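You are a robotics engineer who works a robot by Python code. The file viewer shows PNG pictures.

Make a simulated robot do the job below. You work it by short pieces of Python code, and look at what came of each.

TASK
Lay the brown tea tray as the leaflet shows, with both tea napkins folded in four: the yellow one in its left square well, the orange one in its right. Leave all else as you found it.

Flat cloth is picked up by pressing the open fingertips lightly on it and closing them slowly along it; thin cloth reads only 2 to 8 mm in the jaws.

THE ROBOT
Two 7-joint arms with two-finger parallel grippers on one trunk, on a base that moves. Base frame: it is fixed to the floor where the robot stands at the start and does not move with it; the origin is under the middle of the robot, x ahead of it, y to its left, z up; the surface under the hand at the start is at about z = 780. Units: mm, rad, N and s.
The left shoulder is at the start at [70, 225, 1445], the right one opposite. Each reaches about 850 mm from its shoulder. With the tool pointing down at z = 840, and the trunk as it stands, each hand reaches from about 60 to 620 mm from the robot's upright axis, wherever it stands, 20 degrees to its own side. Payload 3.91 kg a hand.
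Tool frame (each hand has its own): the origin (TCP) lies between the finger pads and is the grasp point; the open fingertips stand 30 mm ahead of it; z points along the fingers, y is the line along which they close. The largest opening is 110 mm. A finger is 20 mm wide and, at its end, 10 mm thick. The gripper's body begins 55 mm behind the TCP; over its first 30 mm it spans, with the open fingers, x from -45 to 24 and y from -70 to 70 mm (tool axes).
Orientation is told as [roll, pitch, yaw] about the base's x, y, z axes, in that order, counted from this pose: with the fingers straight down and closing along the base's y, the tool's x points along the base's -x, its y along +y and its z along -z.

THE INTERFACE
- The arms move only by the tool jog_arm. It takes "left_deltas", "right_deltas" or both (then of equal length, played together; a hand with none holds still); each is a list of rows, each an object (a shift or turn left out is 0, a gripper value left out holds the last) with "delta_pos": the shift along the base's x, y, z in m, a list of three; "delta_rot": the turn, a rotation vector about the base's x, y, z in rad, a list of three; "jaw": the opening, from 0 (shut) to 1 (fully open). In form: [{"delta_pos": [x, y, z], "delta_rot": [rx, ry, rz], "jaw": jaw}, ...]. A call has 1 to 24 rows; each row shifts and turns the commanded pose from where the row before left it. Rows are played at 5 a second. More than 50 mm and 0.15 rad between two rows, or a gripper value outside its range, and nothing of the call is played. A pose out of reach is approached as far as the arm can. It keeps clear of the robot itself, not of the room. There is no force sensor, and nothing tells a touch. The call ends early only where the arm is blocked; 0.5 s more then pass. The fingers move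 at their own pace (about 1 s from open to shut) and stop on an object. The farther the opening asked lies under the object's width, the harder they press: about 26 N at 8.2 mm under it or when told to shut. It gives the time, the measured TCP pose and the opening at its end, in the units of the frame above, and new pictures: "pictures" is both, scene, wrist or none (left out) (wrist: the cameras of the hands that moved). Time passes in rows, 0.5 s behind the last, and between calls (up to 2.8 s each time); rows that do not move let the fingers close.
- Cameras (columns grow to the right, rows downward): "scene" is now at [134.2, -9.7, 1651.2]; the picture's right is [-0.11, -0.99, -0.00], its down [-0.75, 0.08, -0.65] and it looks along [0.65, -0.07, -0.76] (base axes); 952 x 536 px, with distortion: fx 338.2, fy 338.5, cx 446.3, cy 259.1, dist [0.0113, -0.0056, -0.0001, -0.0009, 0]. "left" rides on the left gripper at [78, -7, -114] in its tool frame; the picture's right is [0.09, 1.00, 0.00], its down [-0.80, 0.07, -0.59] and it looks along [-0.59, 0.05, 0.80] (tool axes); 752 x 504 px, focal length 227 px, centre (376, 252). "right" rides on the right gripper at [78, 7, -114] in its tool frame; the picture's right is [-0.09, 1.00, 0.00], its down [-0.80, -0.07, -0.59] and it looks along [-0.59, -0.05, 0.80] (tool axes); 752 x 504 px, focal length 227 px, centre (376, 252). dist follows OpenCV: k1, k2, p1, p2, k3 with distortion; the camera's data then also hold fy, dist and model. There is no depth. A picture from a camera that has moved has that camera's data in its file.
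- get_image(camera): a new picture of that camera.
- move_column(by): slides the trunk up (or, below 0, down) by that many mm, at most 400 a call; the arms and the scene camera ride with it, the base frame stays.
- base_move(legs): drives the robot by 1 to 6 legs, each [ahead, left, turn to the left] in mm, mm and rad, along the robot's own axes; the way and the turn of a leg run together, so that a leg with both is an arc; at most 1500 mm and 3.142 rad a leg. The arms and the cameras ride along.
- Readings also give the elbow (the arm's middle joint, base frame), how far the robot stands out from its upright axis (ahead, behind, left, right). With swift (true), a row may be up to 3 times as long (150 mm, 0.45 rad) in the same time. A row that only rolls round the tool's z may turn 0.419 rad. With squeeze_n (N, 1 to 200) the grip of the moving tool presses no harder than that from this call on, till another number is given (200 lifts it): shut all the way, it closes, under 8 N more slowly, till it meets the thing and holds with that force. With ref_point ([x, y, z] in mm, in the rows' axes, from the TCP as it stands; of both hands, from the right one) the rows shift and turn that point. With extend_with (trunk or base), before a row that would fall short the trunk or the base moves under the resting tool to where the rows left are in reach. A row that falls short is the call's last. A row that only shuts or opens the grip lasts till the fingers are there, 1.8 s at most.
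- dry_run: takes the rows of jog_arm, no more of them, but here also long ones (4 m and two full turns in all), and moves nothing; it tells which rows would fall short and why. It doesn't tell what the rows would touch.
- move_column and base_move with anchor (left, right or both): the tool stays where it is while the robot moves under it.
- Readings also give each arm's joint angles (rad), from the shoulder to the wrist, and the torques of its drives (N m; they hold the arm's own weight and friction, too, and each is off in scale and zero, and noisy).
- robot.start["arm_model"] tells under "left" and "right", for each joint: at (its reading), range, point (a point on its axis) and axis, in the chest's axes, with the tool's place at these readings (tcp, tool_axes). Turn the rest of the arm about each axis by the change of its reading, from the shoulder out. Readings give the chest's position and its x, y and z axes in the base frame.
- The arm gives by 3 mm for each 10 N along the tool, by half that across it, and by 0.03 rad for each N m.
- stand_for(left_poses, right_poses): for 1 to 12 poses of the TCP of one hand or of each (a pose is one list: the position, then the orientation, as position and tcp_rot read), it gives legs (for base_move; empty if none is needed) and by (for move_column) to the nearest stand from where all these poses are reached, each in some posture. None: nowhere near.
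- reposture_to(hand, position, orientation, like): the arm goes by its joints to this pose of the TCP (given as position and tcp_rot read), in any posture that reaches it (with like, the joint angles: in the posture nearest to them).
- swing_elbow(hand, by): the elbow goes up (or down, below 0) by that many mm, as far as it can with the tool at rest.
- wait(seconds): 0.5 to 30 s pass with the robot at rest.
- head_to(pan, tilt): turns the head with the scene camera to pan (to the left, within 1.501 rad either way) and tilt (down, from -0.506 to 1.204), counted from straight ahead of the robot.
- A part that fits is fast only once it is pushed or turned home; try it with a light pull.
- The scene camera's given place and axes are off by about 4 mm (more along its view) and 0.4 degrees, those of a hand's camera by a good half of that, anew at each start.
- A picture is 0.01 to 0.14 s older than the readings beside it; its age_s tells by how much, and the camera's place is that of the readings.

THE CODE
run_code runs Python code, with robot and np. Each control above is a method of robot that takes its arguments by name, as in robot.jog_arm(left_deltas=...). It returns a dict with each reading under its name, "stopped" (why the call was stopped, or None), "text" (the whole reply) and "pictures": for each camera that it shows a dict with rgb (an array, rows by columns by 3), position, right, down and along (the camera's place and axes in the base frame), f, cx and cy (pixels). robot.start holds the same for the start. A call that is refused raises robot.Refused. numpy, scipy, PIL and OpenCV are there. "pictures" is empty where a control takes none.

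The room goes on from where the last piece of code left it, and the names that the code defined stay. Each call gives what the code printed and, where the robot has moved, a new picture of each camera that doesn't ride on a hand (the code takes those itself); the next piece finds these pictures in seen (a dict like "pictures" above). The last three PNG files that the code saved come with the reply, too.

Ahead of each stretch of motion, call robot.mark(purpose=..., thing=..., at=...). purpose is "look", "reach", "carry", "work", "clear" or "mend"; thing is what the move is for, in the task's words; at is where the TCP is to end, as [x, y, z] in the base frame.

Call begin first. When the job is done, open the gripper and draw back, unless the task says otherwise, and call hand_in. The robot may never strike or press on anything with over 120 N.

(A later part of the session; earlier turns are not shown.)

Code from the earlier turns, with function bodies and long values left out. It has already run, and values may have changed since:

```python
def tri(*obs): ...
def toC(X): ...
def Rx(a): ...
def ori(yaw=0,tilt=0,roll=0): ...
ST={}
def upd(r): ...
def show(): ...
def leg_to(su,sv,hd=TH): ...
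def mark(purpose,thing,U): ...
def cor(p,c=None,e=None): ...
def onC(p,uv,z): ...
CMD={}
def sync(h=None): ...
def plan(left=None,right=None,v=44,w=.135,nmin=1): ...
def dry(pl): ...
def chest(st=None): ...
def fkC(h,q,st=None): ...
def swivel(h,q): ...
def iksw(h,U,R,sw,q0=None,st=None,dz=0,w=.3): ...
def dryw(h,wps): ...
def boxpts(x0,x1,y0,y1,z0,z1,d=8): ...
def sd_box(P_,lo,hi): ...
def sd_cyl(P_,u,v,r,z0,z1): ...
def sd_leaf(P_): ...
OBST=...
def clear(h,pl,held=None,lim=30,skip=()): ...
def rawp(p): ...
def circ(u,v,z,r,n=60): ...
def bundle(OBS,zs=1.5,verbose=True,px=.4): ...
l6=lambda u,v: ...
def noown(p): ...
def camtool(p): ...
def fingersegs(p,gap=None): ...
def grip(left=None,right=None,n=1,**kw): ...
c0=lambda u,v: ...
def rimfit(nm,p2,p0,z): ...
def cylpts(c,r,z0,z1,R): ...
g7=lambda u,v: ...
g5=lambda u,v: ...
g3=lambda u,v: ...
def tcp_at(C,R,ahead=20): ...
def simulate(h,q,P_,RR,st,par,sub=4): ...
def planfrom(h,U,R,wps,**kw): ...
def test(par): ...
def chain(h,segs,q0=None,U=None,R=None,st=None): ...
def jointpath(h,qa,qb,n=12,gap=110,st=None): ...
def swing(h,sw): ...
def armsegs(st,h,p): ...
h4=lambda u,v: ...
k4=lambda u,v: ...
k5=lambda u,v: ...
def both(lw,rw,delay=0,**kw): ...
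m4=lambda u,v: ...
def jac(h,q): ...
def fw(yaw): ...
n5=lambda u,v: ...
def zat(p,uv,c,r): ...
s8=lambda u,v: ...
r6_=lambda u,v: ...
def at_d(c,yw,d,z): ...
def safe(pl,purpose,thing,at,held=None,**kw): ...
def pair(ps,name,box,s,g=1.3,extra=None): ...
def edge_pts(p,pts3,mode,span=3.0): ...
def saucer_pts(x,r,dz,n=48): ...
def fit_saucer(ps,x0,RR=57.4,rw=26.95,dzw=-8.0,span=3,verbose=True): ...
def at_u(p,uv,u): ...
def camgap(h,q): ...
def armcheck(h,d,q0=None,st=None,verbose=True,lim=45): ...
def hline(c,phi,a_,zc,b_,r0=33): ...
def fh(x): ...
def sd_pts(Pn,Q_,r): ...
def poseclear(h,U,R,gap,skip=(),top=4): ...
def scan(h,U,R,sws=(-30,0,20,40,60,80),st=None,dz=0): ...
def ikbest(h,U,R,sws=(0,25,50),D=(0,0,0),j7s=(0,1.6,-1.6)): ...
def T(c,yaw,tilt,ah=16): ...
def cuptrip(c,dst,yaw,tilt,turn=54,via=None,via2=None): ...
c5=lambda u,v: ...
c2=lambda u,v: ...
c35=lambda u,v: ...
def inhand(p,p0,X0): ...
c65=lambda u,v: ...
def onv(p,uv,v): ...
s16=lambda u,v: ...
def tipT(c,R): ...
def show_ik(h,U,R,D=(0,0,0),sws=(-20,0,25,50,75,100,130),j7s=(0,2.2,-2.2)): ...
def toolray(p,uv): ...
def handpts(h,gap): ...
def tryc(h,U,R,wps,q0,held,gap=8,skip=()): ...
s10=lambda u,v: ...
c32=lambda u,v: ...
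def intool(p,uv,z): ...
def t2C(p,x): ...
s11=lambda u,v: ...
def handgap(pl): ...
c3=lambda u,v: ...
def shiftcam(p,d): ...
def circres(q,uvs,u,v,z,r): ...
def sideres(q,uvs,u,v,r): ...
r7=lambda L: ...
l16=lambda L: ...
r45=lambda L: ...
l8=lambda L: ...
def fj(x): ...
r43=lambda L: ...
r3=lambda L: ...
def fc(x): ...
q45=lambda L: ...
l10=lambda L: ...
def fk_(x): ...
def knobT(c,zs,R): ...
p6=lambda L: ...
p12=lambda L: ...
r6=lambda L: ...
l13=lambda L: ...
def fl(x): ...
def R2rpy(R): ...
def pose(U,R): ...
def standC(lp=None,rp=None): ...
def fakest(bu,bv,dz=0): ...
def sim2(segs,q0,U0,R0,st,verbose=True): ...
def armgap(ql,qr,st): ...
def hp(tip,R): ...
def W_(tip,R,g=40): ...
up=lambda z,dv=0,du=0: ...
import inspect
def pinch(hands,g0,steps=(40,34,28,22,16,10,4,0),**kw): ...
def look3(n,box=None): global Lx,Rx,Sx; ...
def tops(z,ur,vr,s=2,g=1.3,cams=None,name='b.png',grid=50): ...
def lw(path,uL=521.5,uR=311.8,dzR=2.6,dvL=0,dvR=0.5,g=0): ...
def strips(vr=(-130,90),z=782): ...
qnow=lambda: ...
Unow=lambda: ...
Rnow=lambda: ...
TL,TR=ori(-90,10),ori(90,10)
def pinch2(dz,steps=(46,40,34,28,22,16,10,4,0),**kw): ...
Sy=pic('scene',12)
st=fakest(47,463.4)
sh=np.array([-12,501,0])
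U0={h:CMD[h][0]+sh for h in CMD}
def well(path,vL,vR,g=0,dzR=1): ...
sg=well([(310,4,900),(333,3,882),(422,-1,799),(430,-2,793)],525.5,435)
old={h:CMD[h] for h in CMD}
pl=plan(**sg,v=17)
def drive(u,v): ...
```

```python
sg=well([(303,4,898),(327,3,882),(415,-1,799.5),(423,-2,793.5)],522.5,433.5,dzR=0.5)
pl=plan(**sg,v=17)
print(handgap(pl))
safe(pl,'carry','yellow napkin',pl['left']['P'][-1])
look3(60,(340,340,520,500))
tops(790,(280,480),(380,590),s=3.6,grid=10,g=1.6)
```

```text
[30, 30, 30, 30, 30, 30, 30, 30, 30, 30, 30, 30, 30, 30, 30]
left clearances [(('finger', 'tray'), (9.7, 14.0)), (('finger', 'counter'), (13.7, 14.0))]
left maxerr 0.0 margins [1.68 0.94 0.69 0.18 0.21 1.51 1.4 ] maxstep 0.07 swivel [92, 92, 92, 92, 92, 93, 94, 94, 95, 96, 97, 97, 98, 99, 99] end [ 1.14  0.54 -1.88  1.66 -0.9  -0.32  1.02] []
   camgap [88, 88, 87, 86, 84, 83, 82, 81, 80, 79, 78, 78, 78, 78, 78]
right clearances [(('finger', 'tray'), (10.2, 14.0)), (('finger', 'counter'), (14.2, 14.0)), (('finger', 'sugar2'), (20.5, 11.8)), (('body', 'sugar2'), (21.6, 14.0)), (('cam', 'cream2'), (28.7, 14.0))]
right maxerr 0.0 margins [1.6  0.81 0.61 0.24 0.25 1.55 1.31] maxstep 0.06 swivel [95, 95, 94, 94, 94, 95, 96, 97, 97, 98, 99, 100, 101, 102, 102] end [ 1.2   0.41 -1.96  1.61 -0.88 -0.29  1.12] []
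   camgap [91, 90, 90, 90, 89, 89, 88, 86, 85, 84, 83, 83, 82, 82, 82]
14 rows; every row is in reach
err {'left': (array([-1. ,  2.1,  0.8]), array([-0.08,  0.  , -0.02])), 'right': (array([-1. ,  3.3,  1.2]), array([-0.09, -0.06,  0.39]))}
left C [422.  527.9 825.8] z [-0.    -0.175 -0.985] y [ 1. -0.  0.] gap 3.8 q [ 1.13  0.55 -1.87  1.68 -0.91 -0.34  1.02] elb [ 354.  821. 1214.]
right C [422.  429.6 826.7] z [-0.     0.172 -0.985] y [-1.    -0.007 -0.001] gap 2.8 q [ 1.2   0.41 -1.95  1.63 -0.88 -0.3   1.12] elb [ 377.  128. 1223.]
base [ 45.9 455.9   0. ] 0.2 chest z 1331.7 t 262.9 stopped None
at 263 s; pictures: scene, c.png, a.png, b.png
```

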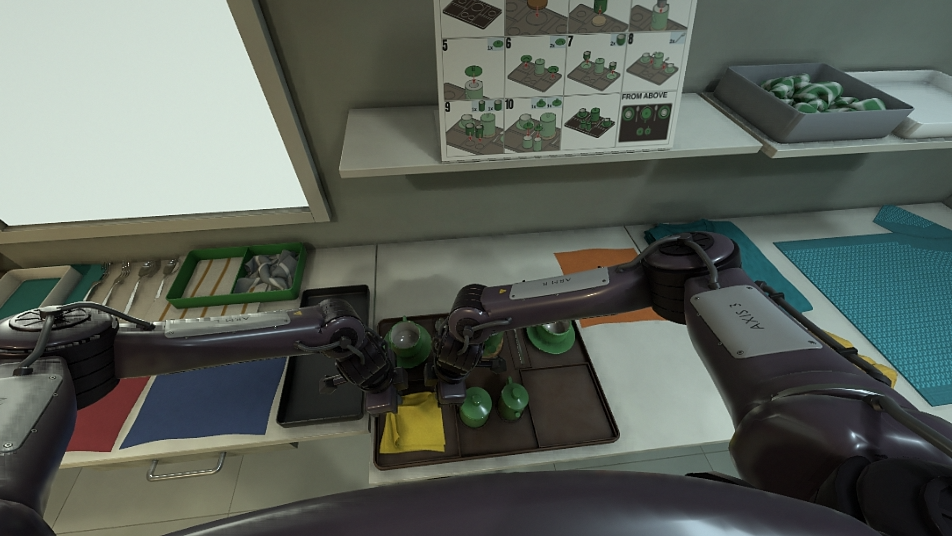

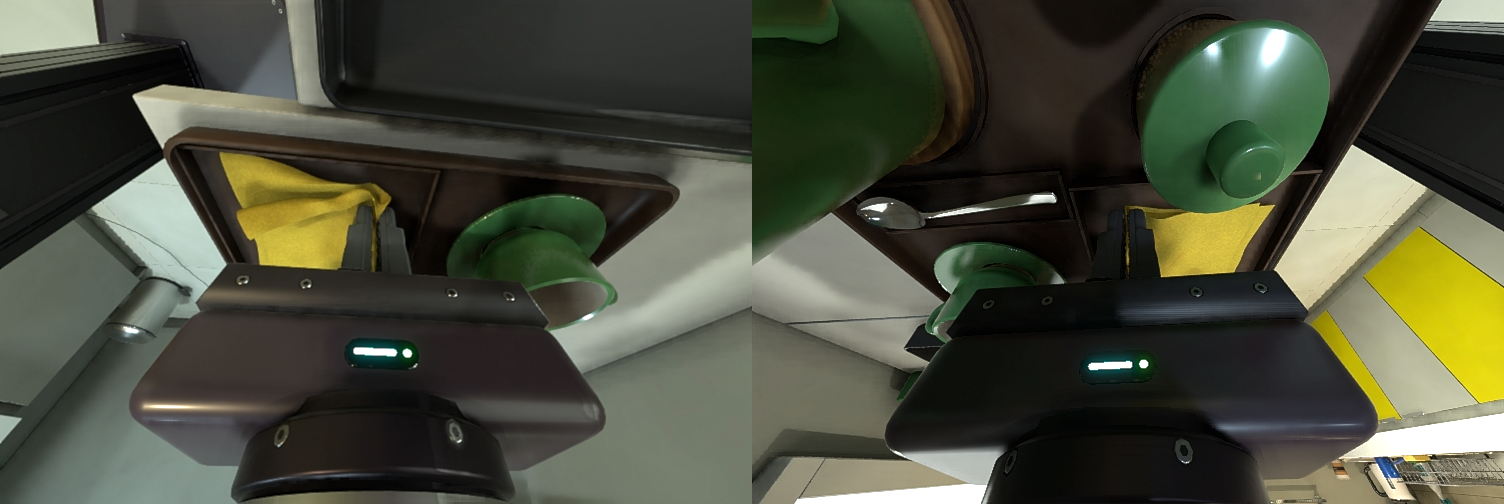

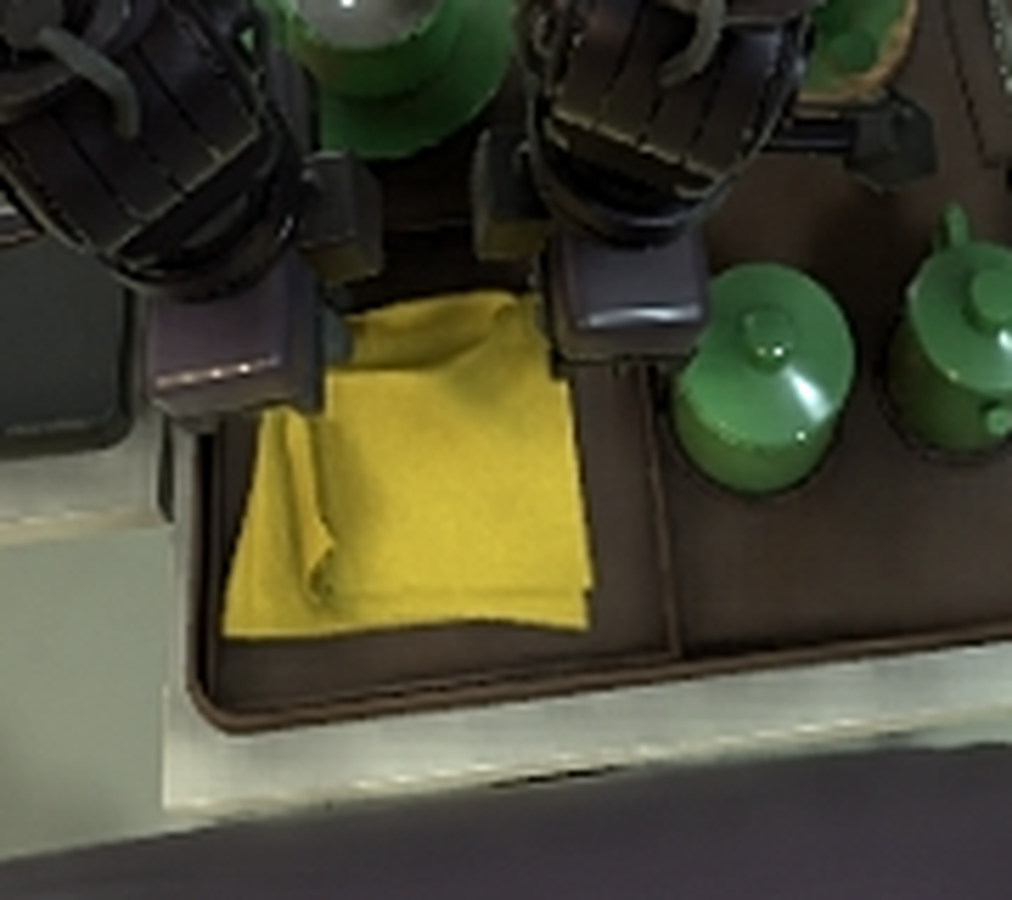

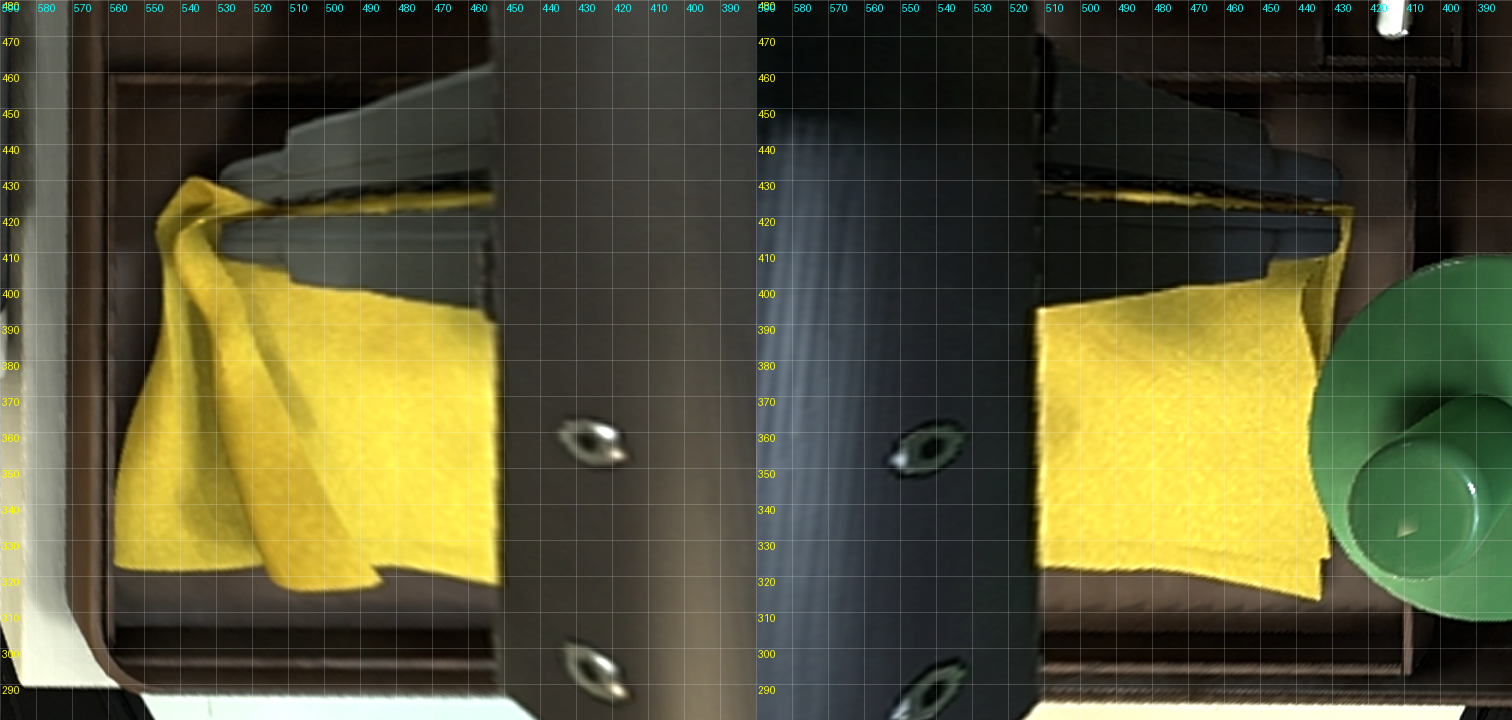

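```python
mark('clear','yellow napkin',CMD['left'][0])
grip(left=32,right=32,n=2)
look3(61,(340,340,520,500))
tops(790,(280,480),(380,590),s=3.6,grid=10,g=1.6)
```

```text
gaps 31.9 32.0 None
at 264 s; pictures: scene, c.png, a.png, b.png
```

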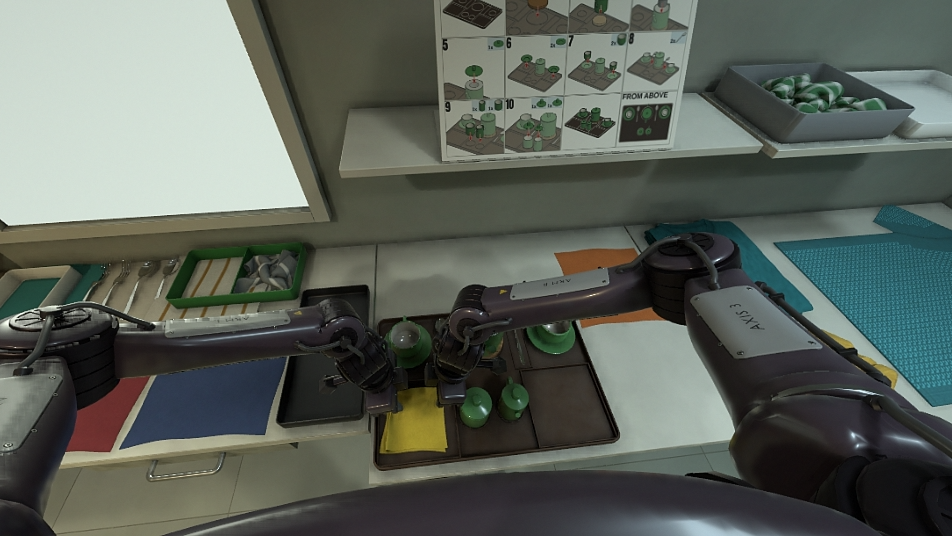

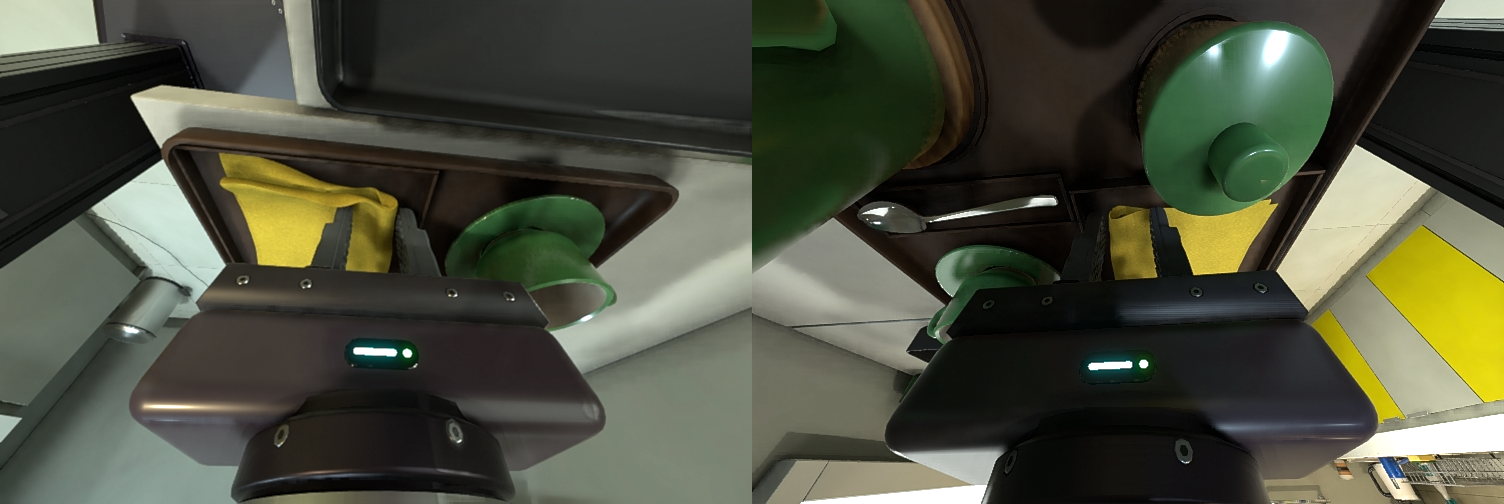

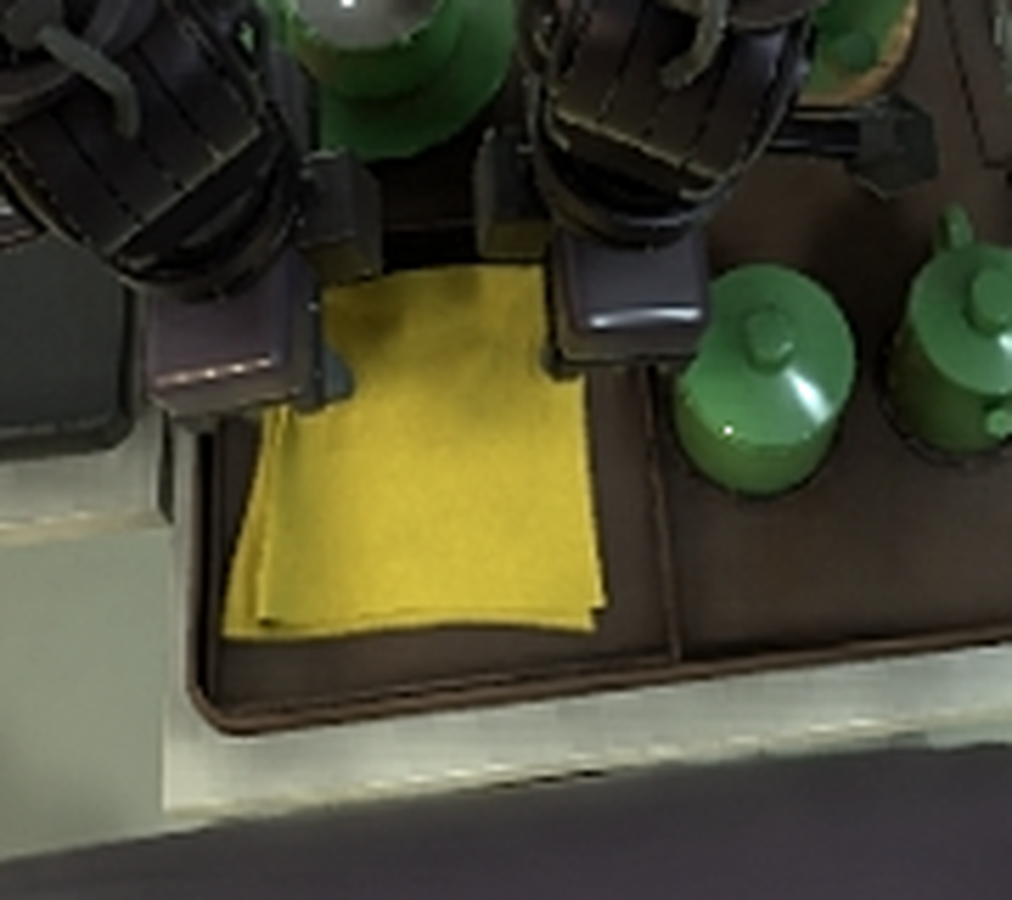

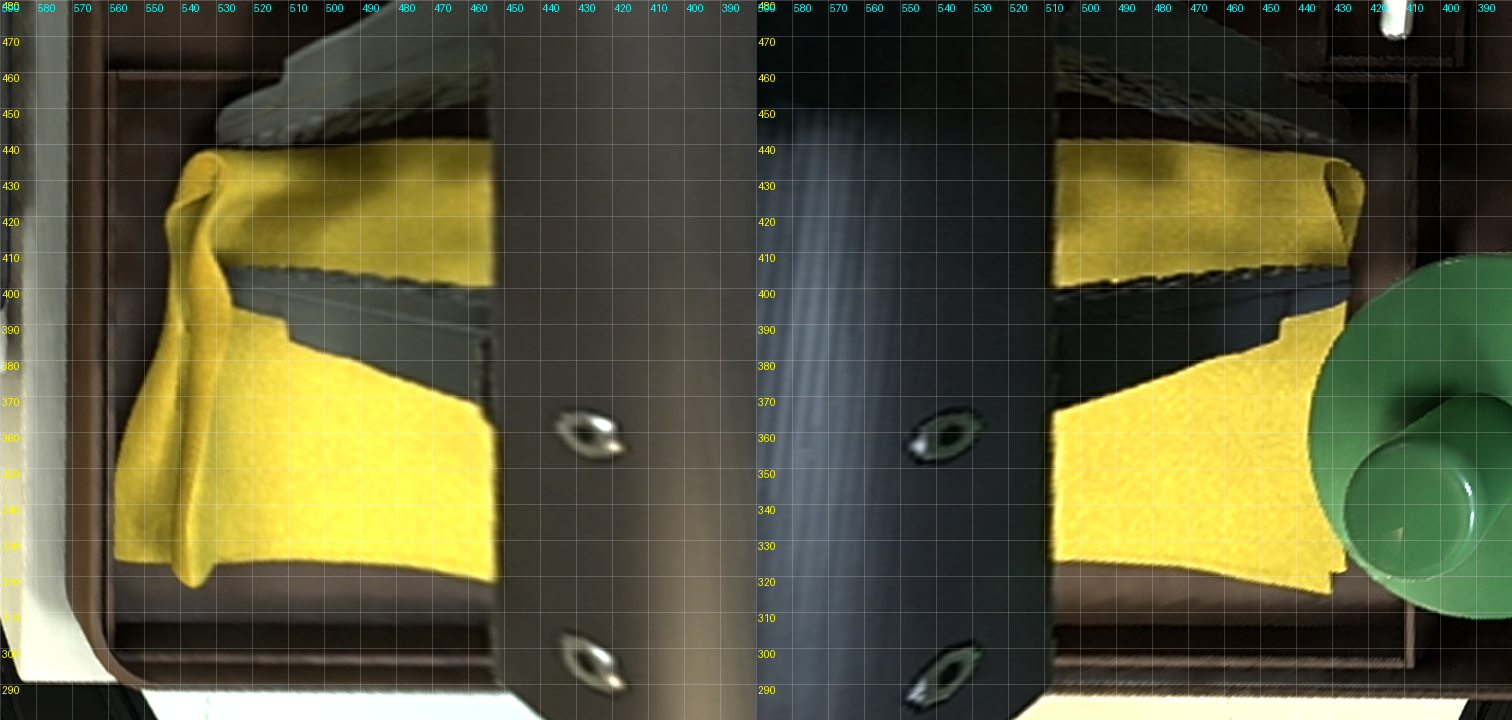

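```python
pl=plan(left=[W_([423,527,797],TL,32),W_([423,535,810],TL,32),W_([420,540,880],TL,32)],right=[W_([423,431.5,799],TR,32),W_([423,433,812],TR,32),W_([420,437,880],TR,32)],v=24)
print(handgap(pl))
safe(pl,'clear','yellow napkin',pl['left']['P'][-1])
look3(62,(340,340,520,500))
tops(790,(280,480),(380,590),s=3.6,grid=10,g=1.6)
print(ST['trunk travel left (down, up)'])
```

```text
[30, 39, 44, 44, 44, 44]
left clearances [(('finger', 'tray'), (9.7, 0.0)), (('finger', 'counter'), (13.7, 0.0))]
left maxerr 0.0 margins [1.69 0.95 0.7  0.6  0.37 1.67 1.85] maxstep 0.07 swivel [98, 99, 99, 99, 99, 98] end [ 1.27  0.68 -1.79  1.91 -1.09 -0.28  1.15] []
   camgap [77, 77, 79, 80, 82, 84]
right clearances [(('finger', 'tray'), (10.2, 0.0)), (('finger', 'counter'), (14.2, 0.0)), (('finger', 'sugar2'), (16.8, 0.0)), (('body', 'sugar2'), (21.6, 0.0)), (('cam', 'cream2'), (28.7, 0.0))]
right maxerr 0.0 margins [1.63 0.81 0.62 0.68 0.4  1.7  1.71] maxstep 0.05 swivel [101, 101, 101, 101, 100, 100] end [ 1.33  0.47 -1.85  1.83 -1.07 -0.26  1.3 ] []
   camgap [82, 83, 84, 86, 87, 88]
5 rows; every row is in reach
err {'left': (array([-0.4,  2.2,  0.8]), array([-0.08, -0.  ,  0.04])), 'right': (array([-0.4,  2.6,  0. ]), array([ 0.03,  0.06, -0.1 ]))}
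left C [419.6 547.5 912.3] z [ 0.    -0.175 -0.985] y [ 1.     0.001 -0.   ] gap 31.9 q [ 1.26  0.69 -1.77  1.93 -1.1  -0.29  1.15] elb [ 347.  861. 1256.]
right C [419.6 434.3 911.5] z [-0.001  0.174 -0.985] y [-1.     0.002  0.001] gap 32.0 q [ 1.34  0.46 -1.85  1.84 -1.07 -0.26  1.32] elb [ 387.  120. 1263.]
base [ 45.9 455.9   0. ] 0.2 chest z 1331.0 t 265.3 stopped None
[-827.0, 113.0]
at 265 s; pictures: scene, c.png, a.png, b.png
```

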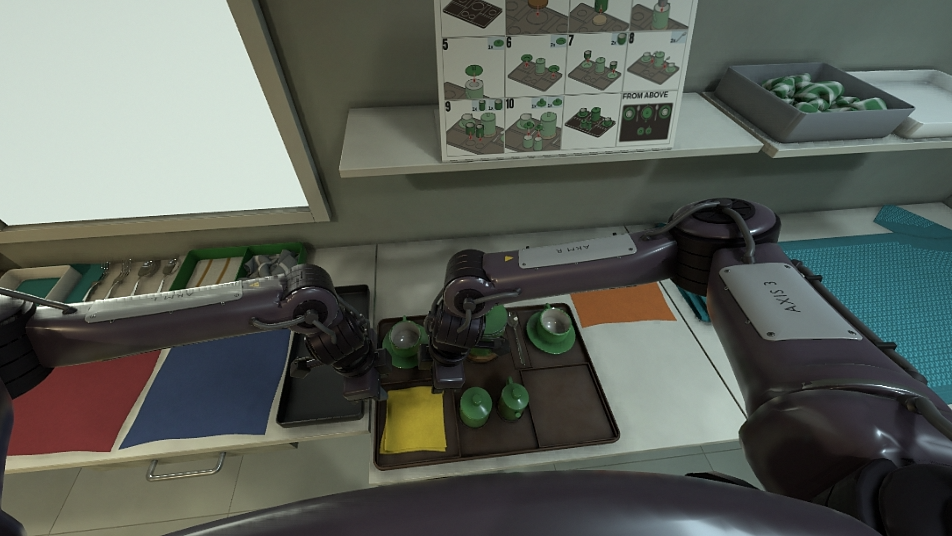

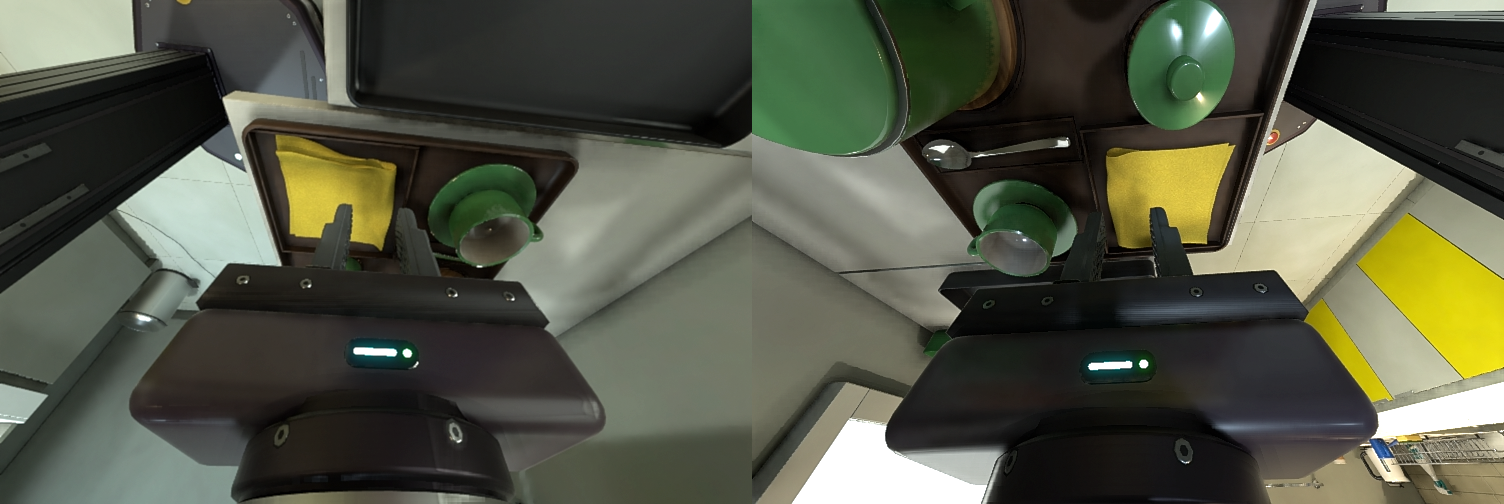

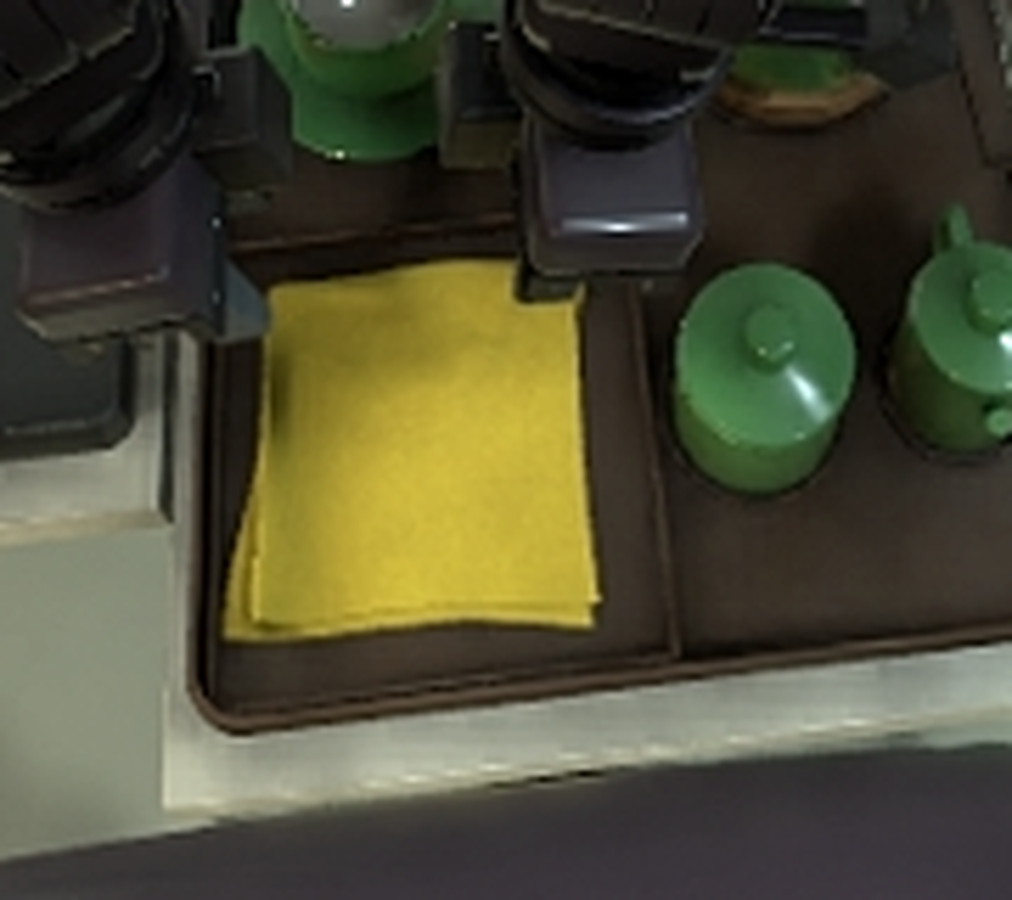

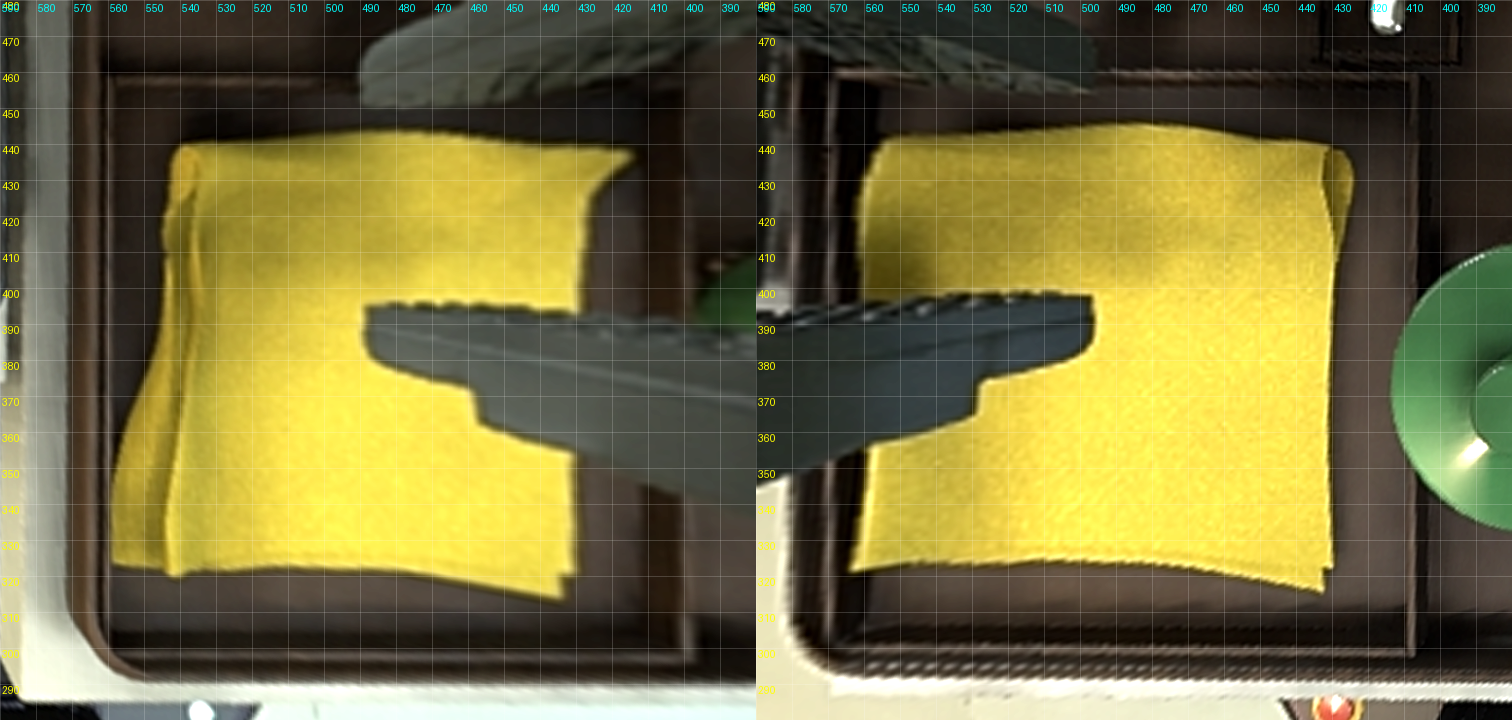

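```python
def pair(c,ang,z,sp,yl=-90,yr=90,g=40,tilt=0):
    "two tips about centre c, line turned by ang (deg) from the v axis"
    d=np.array([-np.sin(np.radians(ang)),np.cos(np.radians(ang))])*sp/2
    return W_([c[0]+d[0],c[1]+d[1],z],ori(yl+ang,tilt),g),W_([c[0]-d[0],c[1]-d[1],z],ori(yr+ang,tilt),g)
def seg(*ps): return dict(left=[p[0] for p in ps],right=[p[1] for p in ps])
for bu,dz,yr in ((110,0,90),(110,-60,90),(110,-60,270)):
    print('---',bu,dz,yr)
    bv=-60; st=fakest(bu,bv,dz); sh=np.array([bu-45.9,bv-455.9,dz])
    U0={h:CMD[h][0]+sh+[0,0,0] for h in CMD}
    P_=lambda c,a,z:pair(c,a,z,211,yr=yr)
    mid=(W_([560,40,860],ori(-90,5)),W_([560,-150,860],ori((90+yr)/2,3)))
    segs=[seg(mid,P_((677,-68),0,796)),seg(P_((677,-68),0,781)),
      seg(P_((620,-70),0,808),P_((555,-75),-20,870),P_((505,-85),-55,910),P_((472,-88),-90,912)),
      seg(P_((472,-63),-90,876),P_((472,32),-90,786)),
      seg(pair((472,25),-90,808,211,yr=yr),(W_([550,62,828],ori(-140,4)),W_([388,-45,828],ori(yr-50 if yr==90 else 140,4))),pair((472,-20),0,796,93,tilt=10))]
    q,U,R=sim2(segs,qnow(),U0,Rnow(),st)
```

```text
--- 110 0 90
0 n8 hands44 arms48  | l e0 mg0.33(j5) st0.24 cam83 sw124 [ 1.2  0.1 -1.9  0.7 -1.1  0.   0.7] [(('fore', 'shelf'), 20)] | r e0 mg0.37(j5) st0.23 cam87 sw128 [ 1.3  0.1 -2.   0.8 -1.   0.1  0.7] [(('fore', 'shelf2'), 6)]
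1 n1 hands101 arms98  | l e0 mg0.38(j5) st0.08 cam89 sw128 [ 1.2  0.  -1.9  0.6 -1.1  0.1  0.7] [(('fore', 'shelf'), 24)] | r e0 mg0.45(j5) st0.07 cam93 sw130 [ 1.2  0.1 -2.   0.7 -1.   0.1  0.7] [(('fore', 'shelf2'), 9)]
2 n16 hands98 arms51  | l e0 mg0.24(j5) st0.24 cam81 sw119 [ 1.5  0.  -2.   1.3 -1.2  0.1 -0.2] [(('fore', 'shelf'), 25)] | r e48 mg0.00(j5) st0.25 cam87 sw78 [ 1.   0.5 -1.6  2.1 -1.5 -0.5  3. ] [(('fore', 'shelf2'), 20)]
3 n5 hands101 arms51  | l e0 mg0.30(j5) st0.07 cam83 sw124 [ 1.4  0.2 -2.2  1.3 -0.9 -0.  -0.5] [] | r e42 mg0.00(j5) st0.18 cam108 sw64 [ 0.7 -0.  -1.6  1.4 -1.4 -0.8  2.9] []
4 n15 hands34 arms39  | l e0 mg0.39(j3) st0.12 cam75 sw98 [ 1.1  0.6 -1.9  1.7 -0.9 -0.4  1. ] [] | r e0 mg0.01(j7) st0.18 cam83 sw100 [ 1.2  0.4 -2.   1.6 -0.9 -0.3  1.2] []
--- 110 -60 90
0 n8 hands44 arms48  | l e0 mg0.20(j5) st0.22 cam83 sw118 [ 1.4  0.2 -1.9  0.9 -1.2  0.   0.8] [(('fore', 'shelf'), 13)] | r e0 mg0.25(j5) st0.22 cam89 sw122 [ 1.4  0.2 -2.   1.  -1.1  0.1  0.8] [(('fore', 'shelf2'), 3)]
1 n1 hands101 arms104  | l e0 mg0.29(j5) st0.05 cam89 sw119 [ 1.3  0.2 -1.9  0.9 -1.2  0.   0.8] [(('fore', 'shelf'), 26)] | r e0 mg0.34(j5) st0.04 cam92 sw123 [ 1.4  0.2 -2.   0.9 -1.1  0.1  0.8] [(('fore', 'shelf2'), 12)]
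2 n16 hands98 arms43  | l e0 mg0.17(j5) st0.19 cam85 sw124 [ 1.7  0.  -2.   1.4 -1.2  0.2 -0.2] [(('fore', 'shelf'), 29)] | r e77 mg0.00(j5) st0.23 cam89 sw86 [ 1.2  0.5 -1.6  2.2 -1.5 -0.3  3. ] [(('fore', 'shelf2'), 24)]
3 n5 hands101 arms43  | l e0 mg0.27(j5) st0.06 cam85 sw126 [ 1.5  0.3 -2.2  1.5 -0.9  0.  -0.4] [] | r e72 mg0.00(j5) st0.18 cam100 sw66 [ 0.8  0.  -1.6  1.5 -1.5 -0.7  3. ] []
4 n15 hands34 arms39  | l e0 mg0.38(j3) st0.13 cam82 sw103 [ 1.3  0.7 -1.9  1.9 -1.  -0.3  1.2] [] | r e35 mg0.00(j5) st0.19 cam91 sw107 [ 1.4  0.4 -2.   1.8 -0.9 -0.2  1.4] []
--- 110 -60 270
0 n26 hands44 arms48  | l e0 mg0.21(j5) st0.06 cam83 sw120 [ 1.4  0.2 -1.9  0.9 -1.2  0.   0.8] [(('fore', 'shelf'), 10)] | r e0 mg0.13(j3) st0.14 cam79 sw145 [ 1.6  0.1 -2.4  1.1 -0.8  0.4 -2. ] [(('fore', 'shelf2'), 11)]
1 n1 hands47 arms96  | l e0 mg0.31(j5) st0.05 cam90 sw121 [ 1.3  0.2 -1.9  0.9 -1.1  0.1  0.8] [(('fore', 'shelf'), 26)] | r e0 mg0.14(j3) st0.05 cam78 sw145 [ 1.6  0.1 -2.4  1.1 -0.8  0.4 -2. ] [(('fore', 'shelf2'), 12)]
2 n16 hands46 arms74  | l e0 mg0.19(j5) st0.19 cam86 sw124 [ 1.7  0.  -2.   1.4 -1.2  0.2 -0.2] [(('fore', 'shelf'), 30)] | r e0 mg0.16(j3) st0.21 cam77 sw112 [ 1.7  0.2 -1.9  2.3 -1.2 -0.1  0.4] [(('fore', 'shelf2'), 21)]
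3 n5 hands47 arms72  | l e0 mg0.28(j5) st0.06 cam86 sw126 [ 1.5  0.3 -2.2  1.5 -0.9  0.  -0.4] [] | r e0 mg0.20(j2) st0.16 cam72 sw110 [ 1.4 -0.2 -2.1  1.7 -1.1 -0.2  0.3] []
4 n15 hands34 arms39  | l e0 mg0.37(j3) st0.13 cam82 sw104 [ 1.3  0.6 -1.9  1.9 -1.  -0.3  1.2] [] | r e0 mg0.20(j2) st0.11 cam72 sw100 [ 1.3  0.4 -1.9  1.8 -1.  -0.3  1.3] []
at 265 s; pictures: none, as the robot has not moved
```

```python
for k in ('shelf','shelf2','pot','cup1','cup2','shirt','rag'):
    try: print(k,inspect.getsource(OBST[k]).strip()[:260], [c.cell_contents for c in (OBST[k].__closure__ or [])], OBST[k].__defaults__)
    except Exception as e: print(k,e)
def rot2(a): a=np.radians(a); return np.array([[np.cos(a),-np.sin(a)],[np.sin(a),np.cos(a)]])
for bu,dz,A1 in ((100,0,-45),(130,0,-45),(130,-50,-45),(130,0,45)):
    print('---',bu,dz,A1)
    bv=-66; st=fakest(bu,bv,dz); sh=np.array([bu-45.9,bv-455.9,dz])
    U0={h:CMD[h][0]+sh+[0,0,0] for h in CMD}
    P_=lambda c,a,z:pair(c,a,z,211)
    mid=(W_([560,40,850],ori(-90,5)),W_([560,-150,850],ori(90,3)))
    d=rot2(A1)@np.array([-1,0]); C2=np.array([490,-66]); c1=C2+d*48; c0=c1-d*120
    A2=A1+90*np.sign(-A1)
    segs=[seg(mid,P_((677,-68),0,796)),seg(P_((677,-68),0,781)),
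      seg(P_((620,-66),0,808),P_((570,-55),A1*.4,870),P_(c0,A1,912)),
      seg(P_(c0+d*25,A1,876),P_(c1,A1,786)),
      seg(P_(c1,A1,808),pair(C2,0,830,170,tilt=5),pair(C2,A2,796,93,tilt=10)),
      seg(pair(C2,A2,860,93,tilt=10),pair((400,-66),0,932,93,tilt=10))]
    print(c0,c1)
    q,U,R=sim2(segs,qnow(),U0,Rnow(),st)
```

```text
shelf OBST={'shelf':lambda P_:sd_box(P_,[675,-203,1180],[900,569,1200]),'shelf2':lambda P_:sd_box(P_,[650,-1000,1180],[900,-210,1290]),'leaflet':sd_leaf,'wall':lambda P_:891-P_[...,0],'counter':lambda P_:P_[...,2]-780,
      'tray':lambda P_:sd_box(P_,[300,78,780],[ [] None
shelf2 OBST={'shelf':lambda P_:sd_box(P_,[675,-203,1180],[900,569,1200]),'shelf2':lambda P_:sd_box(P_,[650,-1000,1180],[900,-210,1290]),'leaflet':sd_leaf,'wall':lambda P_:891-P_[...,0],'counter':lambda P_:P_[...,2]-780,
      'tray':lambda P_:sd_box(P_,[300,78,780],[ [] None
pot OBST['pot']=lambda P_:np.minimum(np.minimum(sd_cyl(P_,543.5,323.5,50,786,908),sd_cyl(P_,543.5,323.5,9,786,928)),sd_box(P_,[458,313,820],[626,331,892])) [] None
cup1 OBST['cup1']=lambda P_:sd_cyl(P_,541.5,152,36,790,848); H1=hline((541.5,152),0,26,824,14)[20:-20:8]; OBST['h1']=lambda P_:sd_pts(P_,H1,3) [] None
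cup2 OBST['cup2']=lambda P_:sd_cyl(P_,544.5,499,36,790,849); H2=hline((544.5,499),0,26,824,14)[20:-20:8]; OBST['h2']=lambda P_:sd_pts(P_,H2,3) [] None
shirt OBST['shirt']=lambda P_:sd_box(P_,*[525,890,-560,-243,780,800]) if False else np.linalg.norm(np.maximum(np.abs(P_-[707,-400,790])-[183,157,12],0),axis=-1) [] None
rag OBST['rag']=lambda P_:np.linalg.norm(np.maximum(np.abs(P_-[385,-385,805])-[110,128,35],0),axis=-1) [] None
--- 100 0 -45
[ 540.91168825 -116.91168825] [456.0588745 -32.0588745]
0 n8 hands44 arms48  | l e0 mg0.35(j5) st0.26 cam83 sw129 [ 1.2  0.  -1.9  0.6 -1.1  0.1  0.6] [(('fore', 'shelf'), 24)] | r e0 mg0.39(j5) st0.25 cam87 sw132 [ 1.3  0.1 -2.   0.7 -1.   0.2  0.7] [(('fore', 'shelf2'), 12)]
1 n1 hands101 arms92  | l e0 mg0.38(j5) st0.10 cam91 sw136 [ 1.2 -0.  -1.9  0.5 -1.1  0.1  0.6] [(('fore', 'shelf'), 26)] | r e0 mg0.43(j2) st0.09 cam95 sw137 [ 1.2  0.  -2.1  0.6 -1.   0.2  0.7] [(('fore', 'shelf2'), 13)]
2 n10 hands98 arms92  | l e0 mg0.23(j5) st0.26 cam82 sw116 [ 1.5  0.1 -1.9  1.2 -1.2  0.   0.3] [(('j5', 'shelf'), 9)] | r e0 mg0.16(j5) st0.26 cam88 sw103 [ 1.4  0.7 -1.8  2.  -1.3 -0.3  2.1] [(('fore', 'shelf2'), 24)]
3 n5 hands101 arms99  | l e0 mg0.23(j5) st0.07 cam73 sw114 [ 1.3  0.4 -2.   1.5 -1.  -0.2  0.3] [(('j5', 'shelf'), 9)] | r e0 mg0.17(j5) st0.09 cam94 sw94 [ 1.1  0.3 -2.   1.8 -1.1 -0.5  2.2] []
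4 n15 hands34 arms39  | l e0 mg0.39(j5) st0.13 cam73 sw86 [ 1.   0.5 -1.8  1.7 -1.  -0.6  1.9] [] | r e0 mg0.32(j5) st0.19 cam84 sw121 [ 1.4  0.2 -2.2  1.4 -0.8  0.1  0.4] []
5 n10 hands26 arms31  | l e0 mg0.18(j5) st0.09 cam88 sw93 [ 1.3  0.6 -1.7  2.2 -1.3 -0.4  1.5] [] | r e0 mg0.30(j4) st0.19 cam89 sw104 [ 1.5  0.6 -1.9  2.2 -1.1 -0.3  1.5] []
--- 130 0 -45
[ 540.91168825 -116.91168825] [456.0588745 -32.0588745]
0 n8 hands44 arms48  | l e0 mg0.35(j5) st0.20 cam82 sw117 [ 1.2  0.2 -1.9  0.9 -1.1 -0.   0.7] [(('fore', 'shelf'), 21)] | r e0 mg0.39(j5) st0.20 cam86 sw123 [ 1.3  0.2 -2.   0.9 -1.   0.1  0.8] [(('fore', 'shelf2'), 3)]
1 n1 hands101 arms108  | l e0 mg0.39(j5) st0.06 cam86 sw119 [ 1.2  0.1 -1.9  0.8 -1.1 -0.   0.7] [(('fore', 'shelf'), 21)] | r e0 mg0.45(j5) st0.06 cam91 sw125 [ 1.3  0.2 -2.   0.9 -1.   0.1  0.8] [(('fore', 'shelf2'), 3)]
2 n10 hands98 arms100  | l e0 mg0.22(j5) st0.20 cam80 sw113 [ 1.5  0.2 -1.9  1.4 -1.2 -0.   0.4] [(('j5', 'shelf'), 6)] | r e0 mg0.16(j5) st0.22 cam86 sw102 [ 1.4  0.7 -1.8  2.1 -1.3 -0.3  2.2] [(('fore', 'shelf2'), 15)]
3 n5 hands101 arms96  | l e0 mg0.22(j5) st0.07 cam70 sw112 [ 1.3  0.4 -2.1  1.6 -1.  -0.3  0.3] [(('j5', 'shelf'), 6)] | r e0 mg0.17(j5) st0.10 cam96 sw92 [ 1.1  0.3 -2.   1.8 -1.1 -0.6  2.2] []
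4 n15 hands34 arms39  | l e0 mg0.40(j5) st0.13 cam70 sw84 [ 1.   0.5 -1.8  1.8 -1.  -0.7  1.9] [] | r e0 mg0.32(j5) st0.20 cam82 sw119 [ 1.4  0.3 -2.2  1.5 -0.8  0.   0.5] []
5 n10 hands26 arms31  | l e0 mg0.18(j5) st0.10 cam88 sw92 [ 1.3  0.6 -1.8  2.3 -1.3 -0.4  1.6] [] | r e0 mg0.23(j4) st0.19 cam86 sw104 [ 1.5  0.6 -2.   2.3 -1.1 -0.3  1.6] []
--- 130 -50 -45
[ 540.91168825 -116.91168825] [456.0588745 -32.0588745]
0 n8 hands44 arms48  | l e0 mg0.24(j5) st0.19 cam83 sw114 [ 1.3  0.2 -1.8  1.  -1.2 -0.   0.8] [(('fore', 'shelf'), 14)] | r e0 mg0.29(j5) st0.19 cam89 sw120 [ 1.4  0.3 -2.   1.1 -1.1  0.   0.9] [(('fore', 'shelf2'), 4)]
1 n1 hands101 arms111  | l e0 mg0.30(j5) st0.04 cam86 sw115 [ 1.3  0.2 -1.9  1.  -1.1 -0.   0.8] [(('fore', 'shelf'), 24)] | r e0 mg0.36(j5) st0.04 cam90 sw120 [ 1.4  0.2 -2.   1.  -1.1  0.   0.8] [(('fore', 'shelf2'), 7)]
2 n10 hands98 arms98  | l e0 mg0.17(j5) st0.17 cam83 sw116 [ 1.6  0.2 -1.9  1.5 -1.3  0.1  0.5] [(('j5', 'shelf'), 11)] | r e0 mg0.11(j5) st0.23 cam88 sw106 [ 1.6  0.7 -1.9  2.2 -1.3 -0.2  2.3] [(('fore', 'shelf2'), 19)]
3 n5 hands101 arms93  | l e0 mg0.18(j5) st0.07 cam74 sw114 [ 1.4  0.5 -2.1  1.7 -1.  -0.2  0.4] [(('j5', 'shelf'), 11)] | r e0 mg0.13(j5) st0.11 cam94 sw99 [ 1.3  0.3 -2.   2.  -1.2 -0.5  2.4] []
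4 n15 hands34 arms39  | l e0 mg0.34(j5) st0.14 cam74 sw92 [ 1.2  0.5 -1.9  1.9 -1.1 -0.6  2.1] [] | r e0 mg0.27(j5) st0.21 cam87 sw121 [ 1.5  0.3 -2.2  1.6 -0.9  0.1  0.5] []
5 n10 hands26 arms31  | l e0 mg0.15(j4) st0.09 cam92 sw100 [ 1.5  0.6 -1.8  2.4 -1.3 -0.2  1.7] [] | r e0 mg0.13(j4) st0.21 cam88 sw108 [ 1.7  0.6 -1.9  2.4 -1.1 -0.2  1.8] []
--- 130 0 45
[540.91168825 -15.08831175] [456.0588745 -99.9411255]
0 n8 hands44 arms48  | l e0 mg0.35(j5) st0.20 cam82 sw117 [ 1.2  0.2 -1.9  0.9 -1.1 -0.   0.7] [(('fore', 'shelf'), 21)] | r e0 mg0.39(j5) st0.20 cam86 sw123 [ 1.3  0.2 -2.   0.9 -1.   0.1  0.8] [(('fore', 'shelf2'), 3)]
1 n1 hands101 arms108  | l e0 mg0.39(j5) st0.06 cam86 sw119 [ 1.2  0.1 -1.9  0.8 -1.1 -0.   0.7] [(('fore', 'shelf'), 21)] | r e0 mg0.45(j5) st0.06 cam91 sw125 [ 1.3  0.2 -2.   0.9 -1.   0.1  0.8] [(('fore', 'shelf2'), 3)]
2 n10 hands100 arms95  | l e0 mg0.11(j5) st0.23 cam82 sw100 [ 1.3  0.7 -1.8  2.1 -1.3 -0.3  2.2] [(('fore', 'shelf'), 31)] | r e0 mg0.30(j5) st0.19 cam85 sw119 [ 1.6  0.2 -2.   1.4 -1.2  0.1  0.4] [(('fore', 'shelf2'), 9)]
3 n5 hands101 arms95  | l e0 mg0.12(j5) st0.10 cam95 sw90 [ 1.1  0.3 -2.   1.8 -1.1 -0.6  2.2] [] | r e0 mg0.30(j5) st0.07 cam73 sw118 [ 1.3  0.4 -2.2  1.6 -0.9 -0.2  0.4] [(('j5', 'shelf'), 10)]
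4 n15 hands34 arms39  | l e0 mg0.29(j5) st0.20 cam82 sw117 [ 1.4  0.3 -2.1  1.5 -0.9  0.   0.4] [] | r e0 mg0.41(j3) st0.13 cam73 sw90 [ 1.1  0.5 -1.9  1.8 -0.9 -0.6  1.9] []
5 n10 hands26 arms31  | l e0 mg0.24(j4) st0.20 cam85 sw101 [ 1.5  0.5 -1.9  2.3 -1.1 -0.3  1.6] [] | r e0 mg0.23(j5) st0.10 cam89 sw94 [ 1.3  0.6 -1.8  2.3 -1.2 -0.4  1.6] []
at 265 s; pictures: none, as the robot has not moved
```

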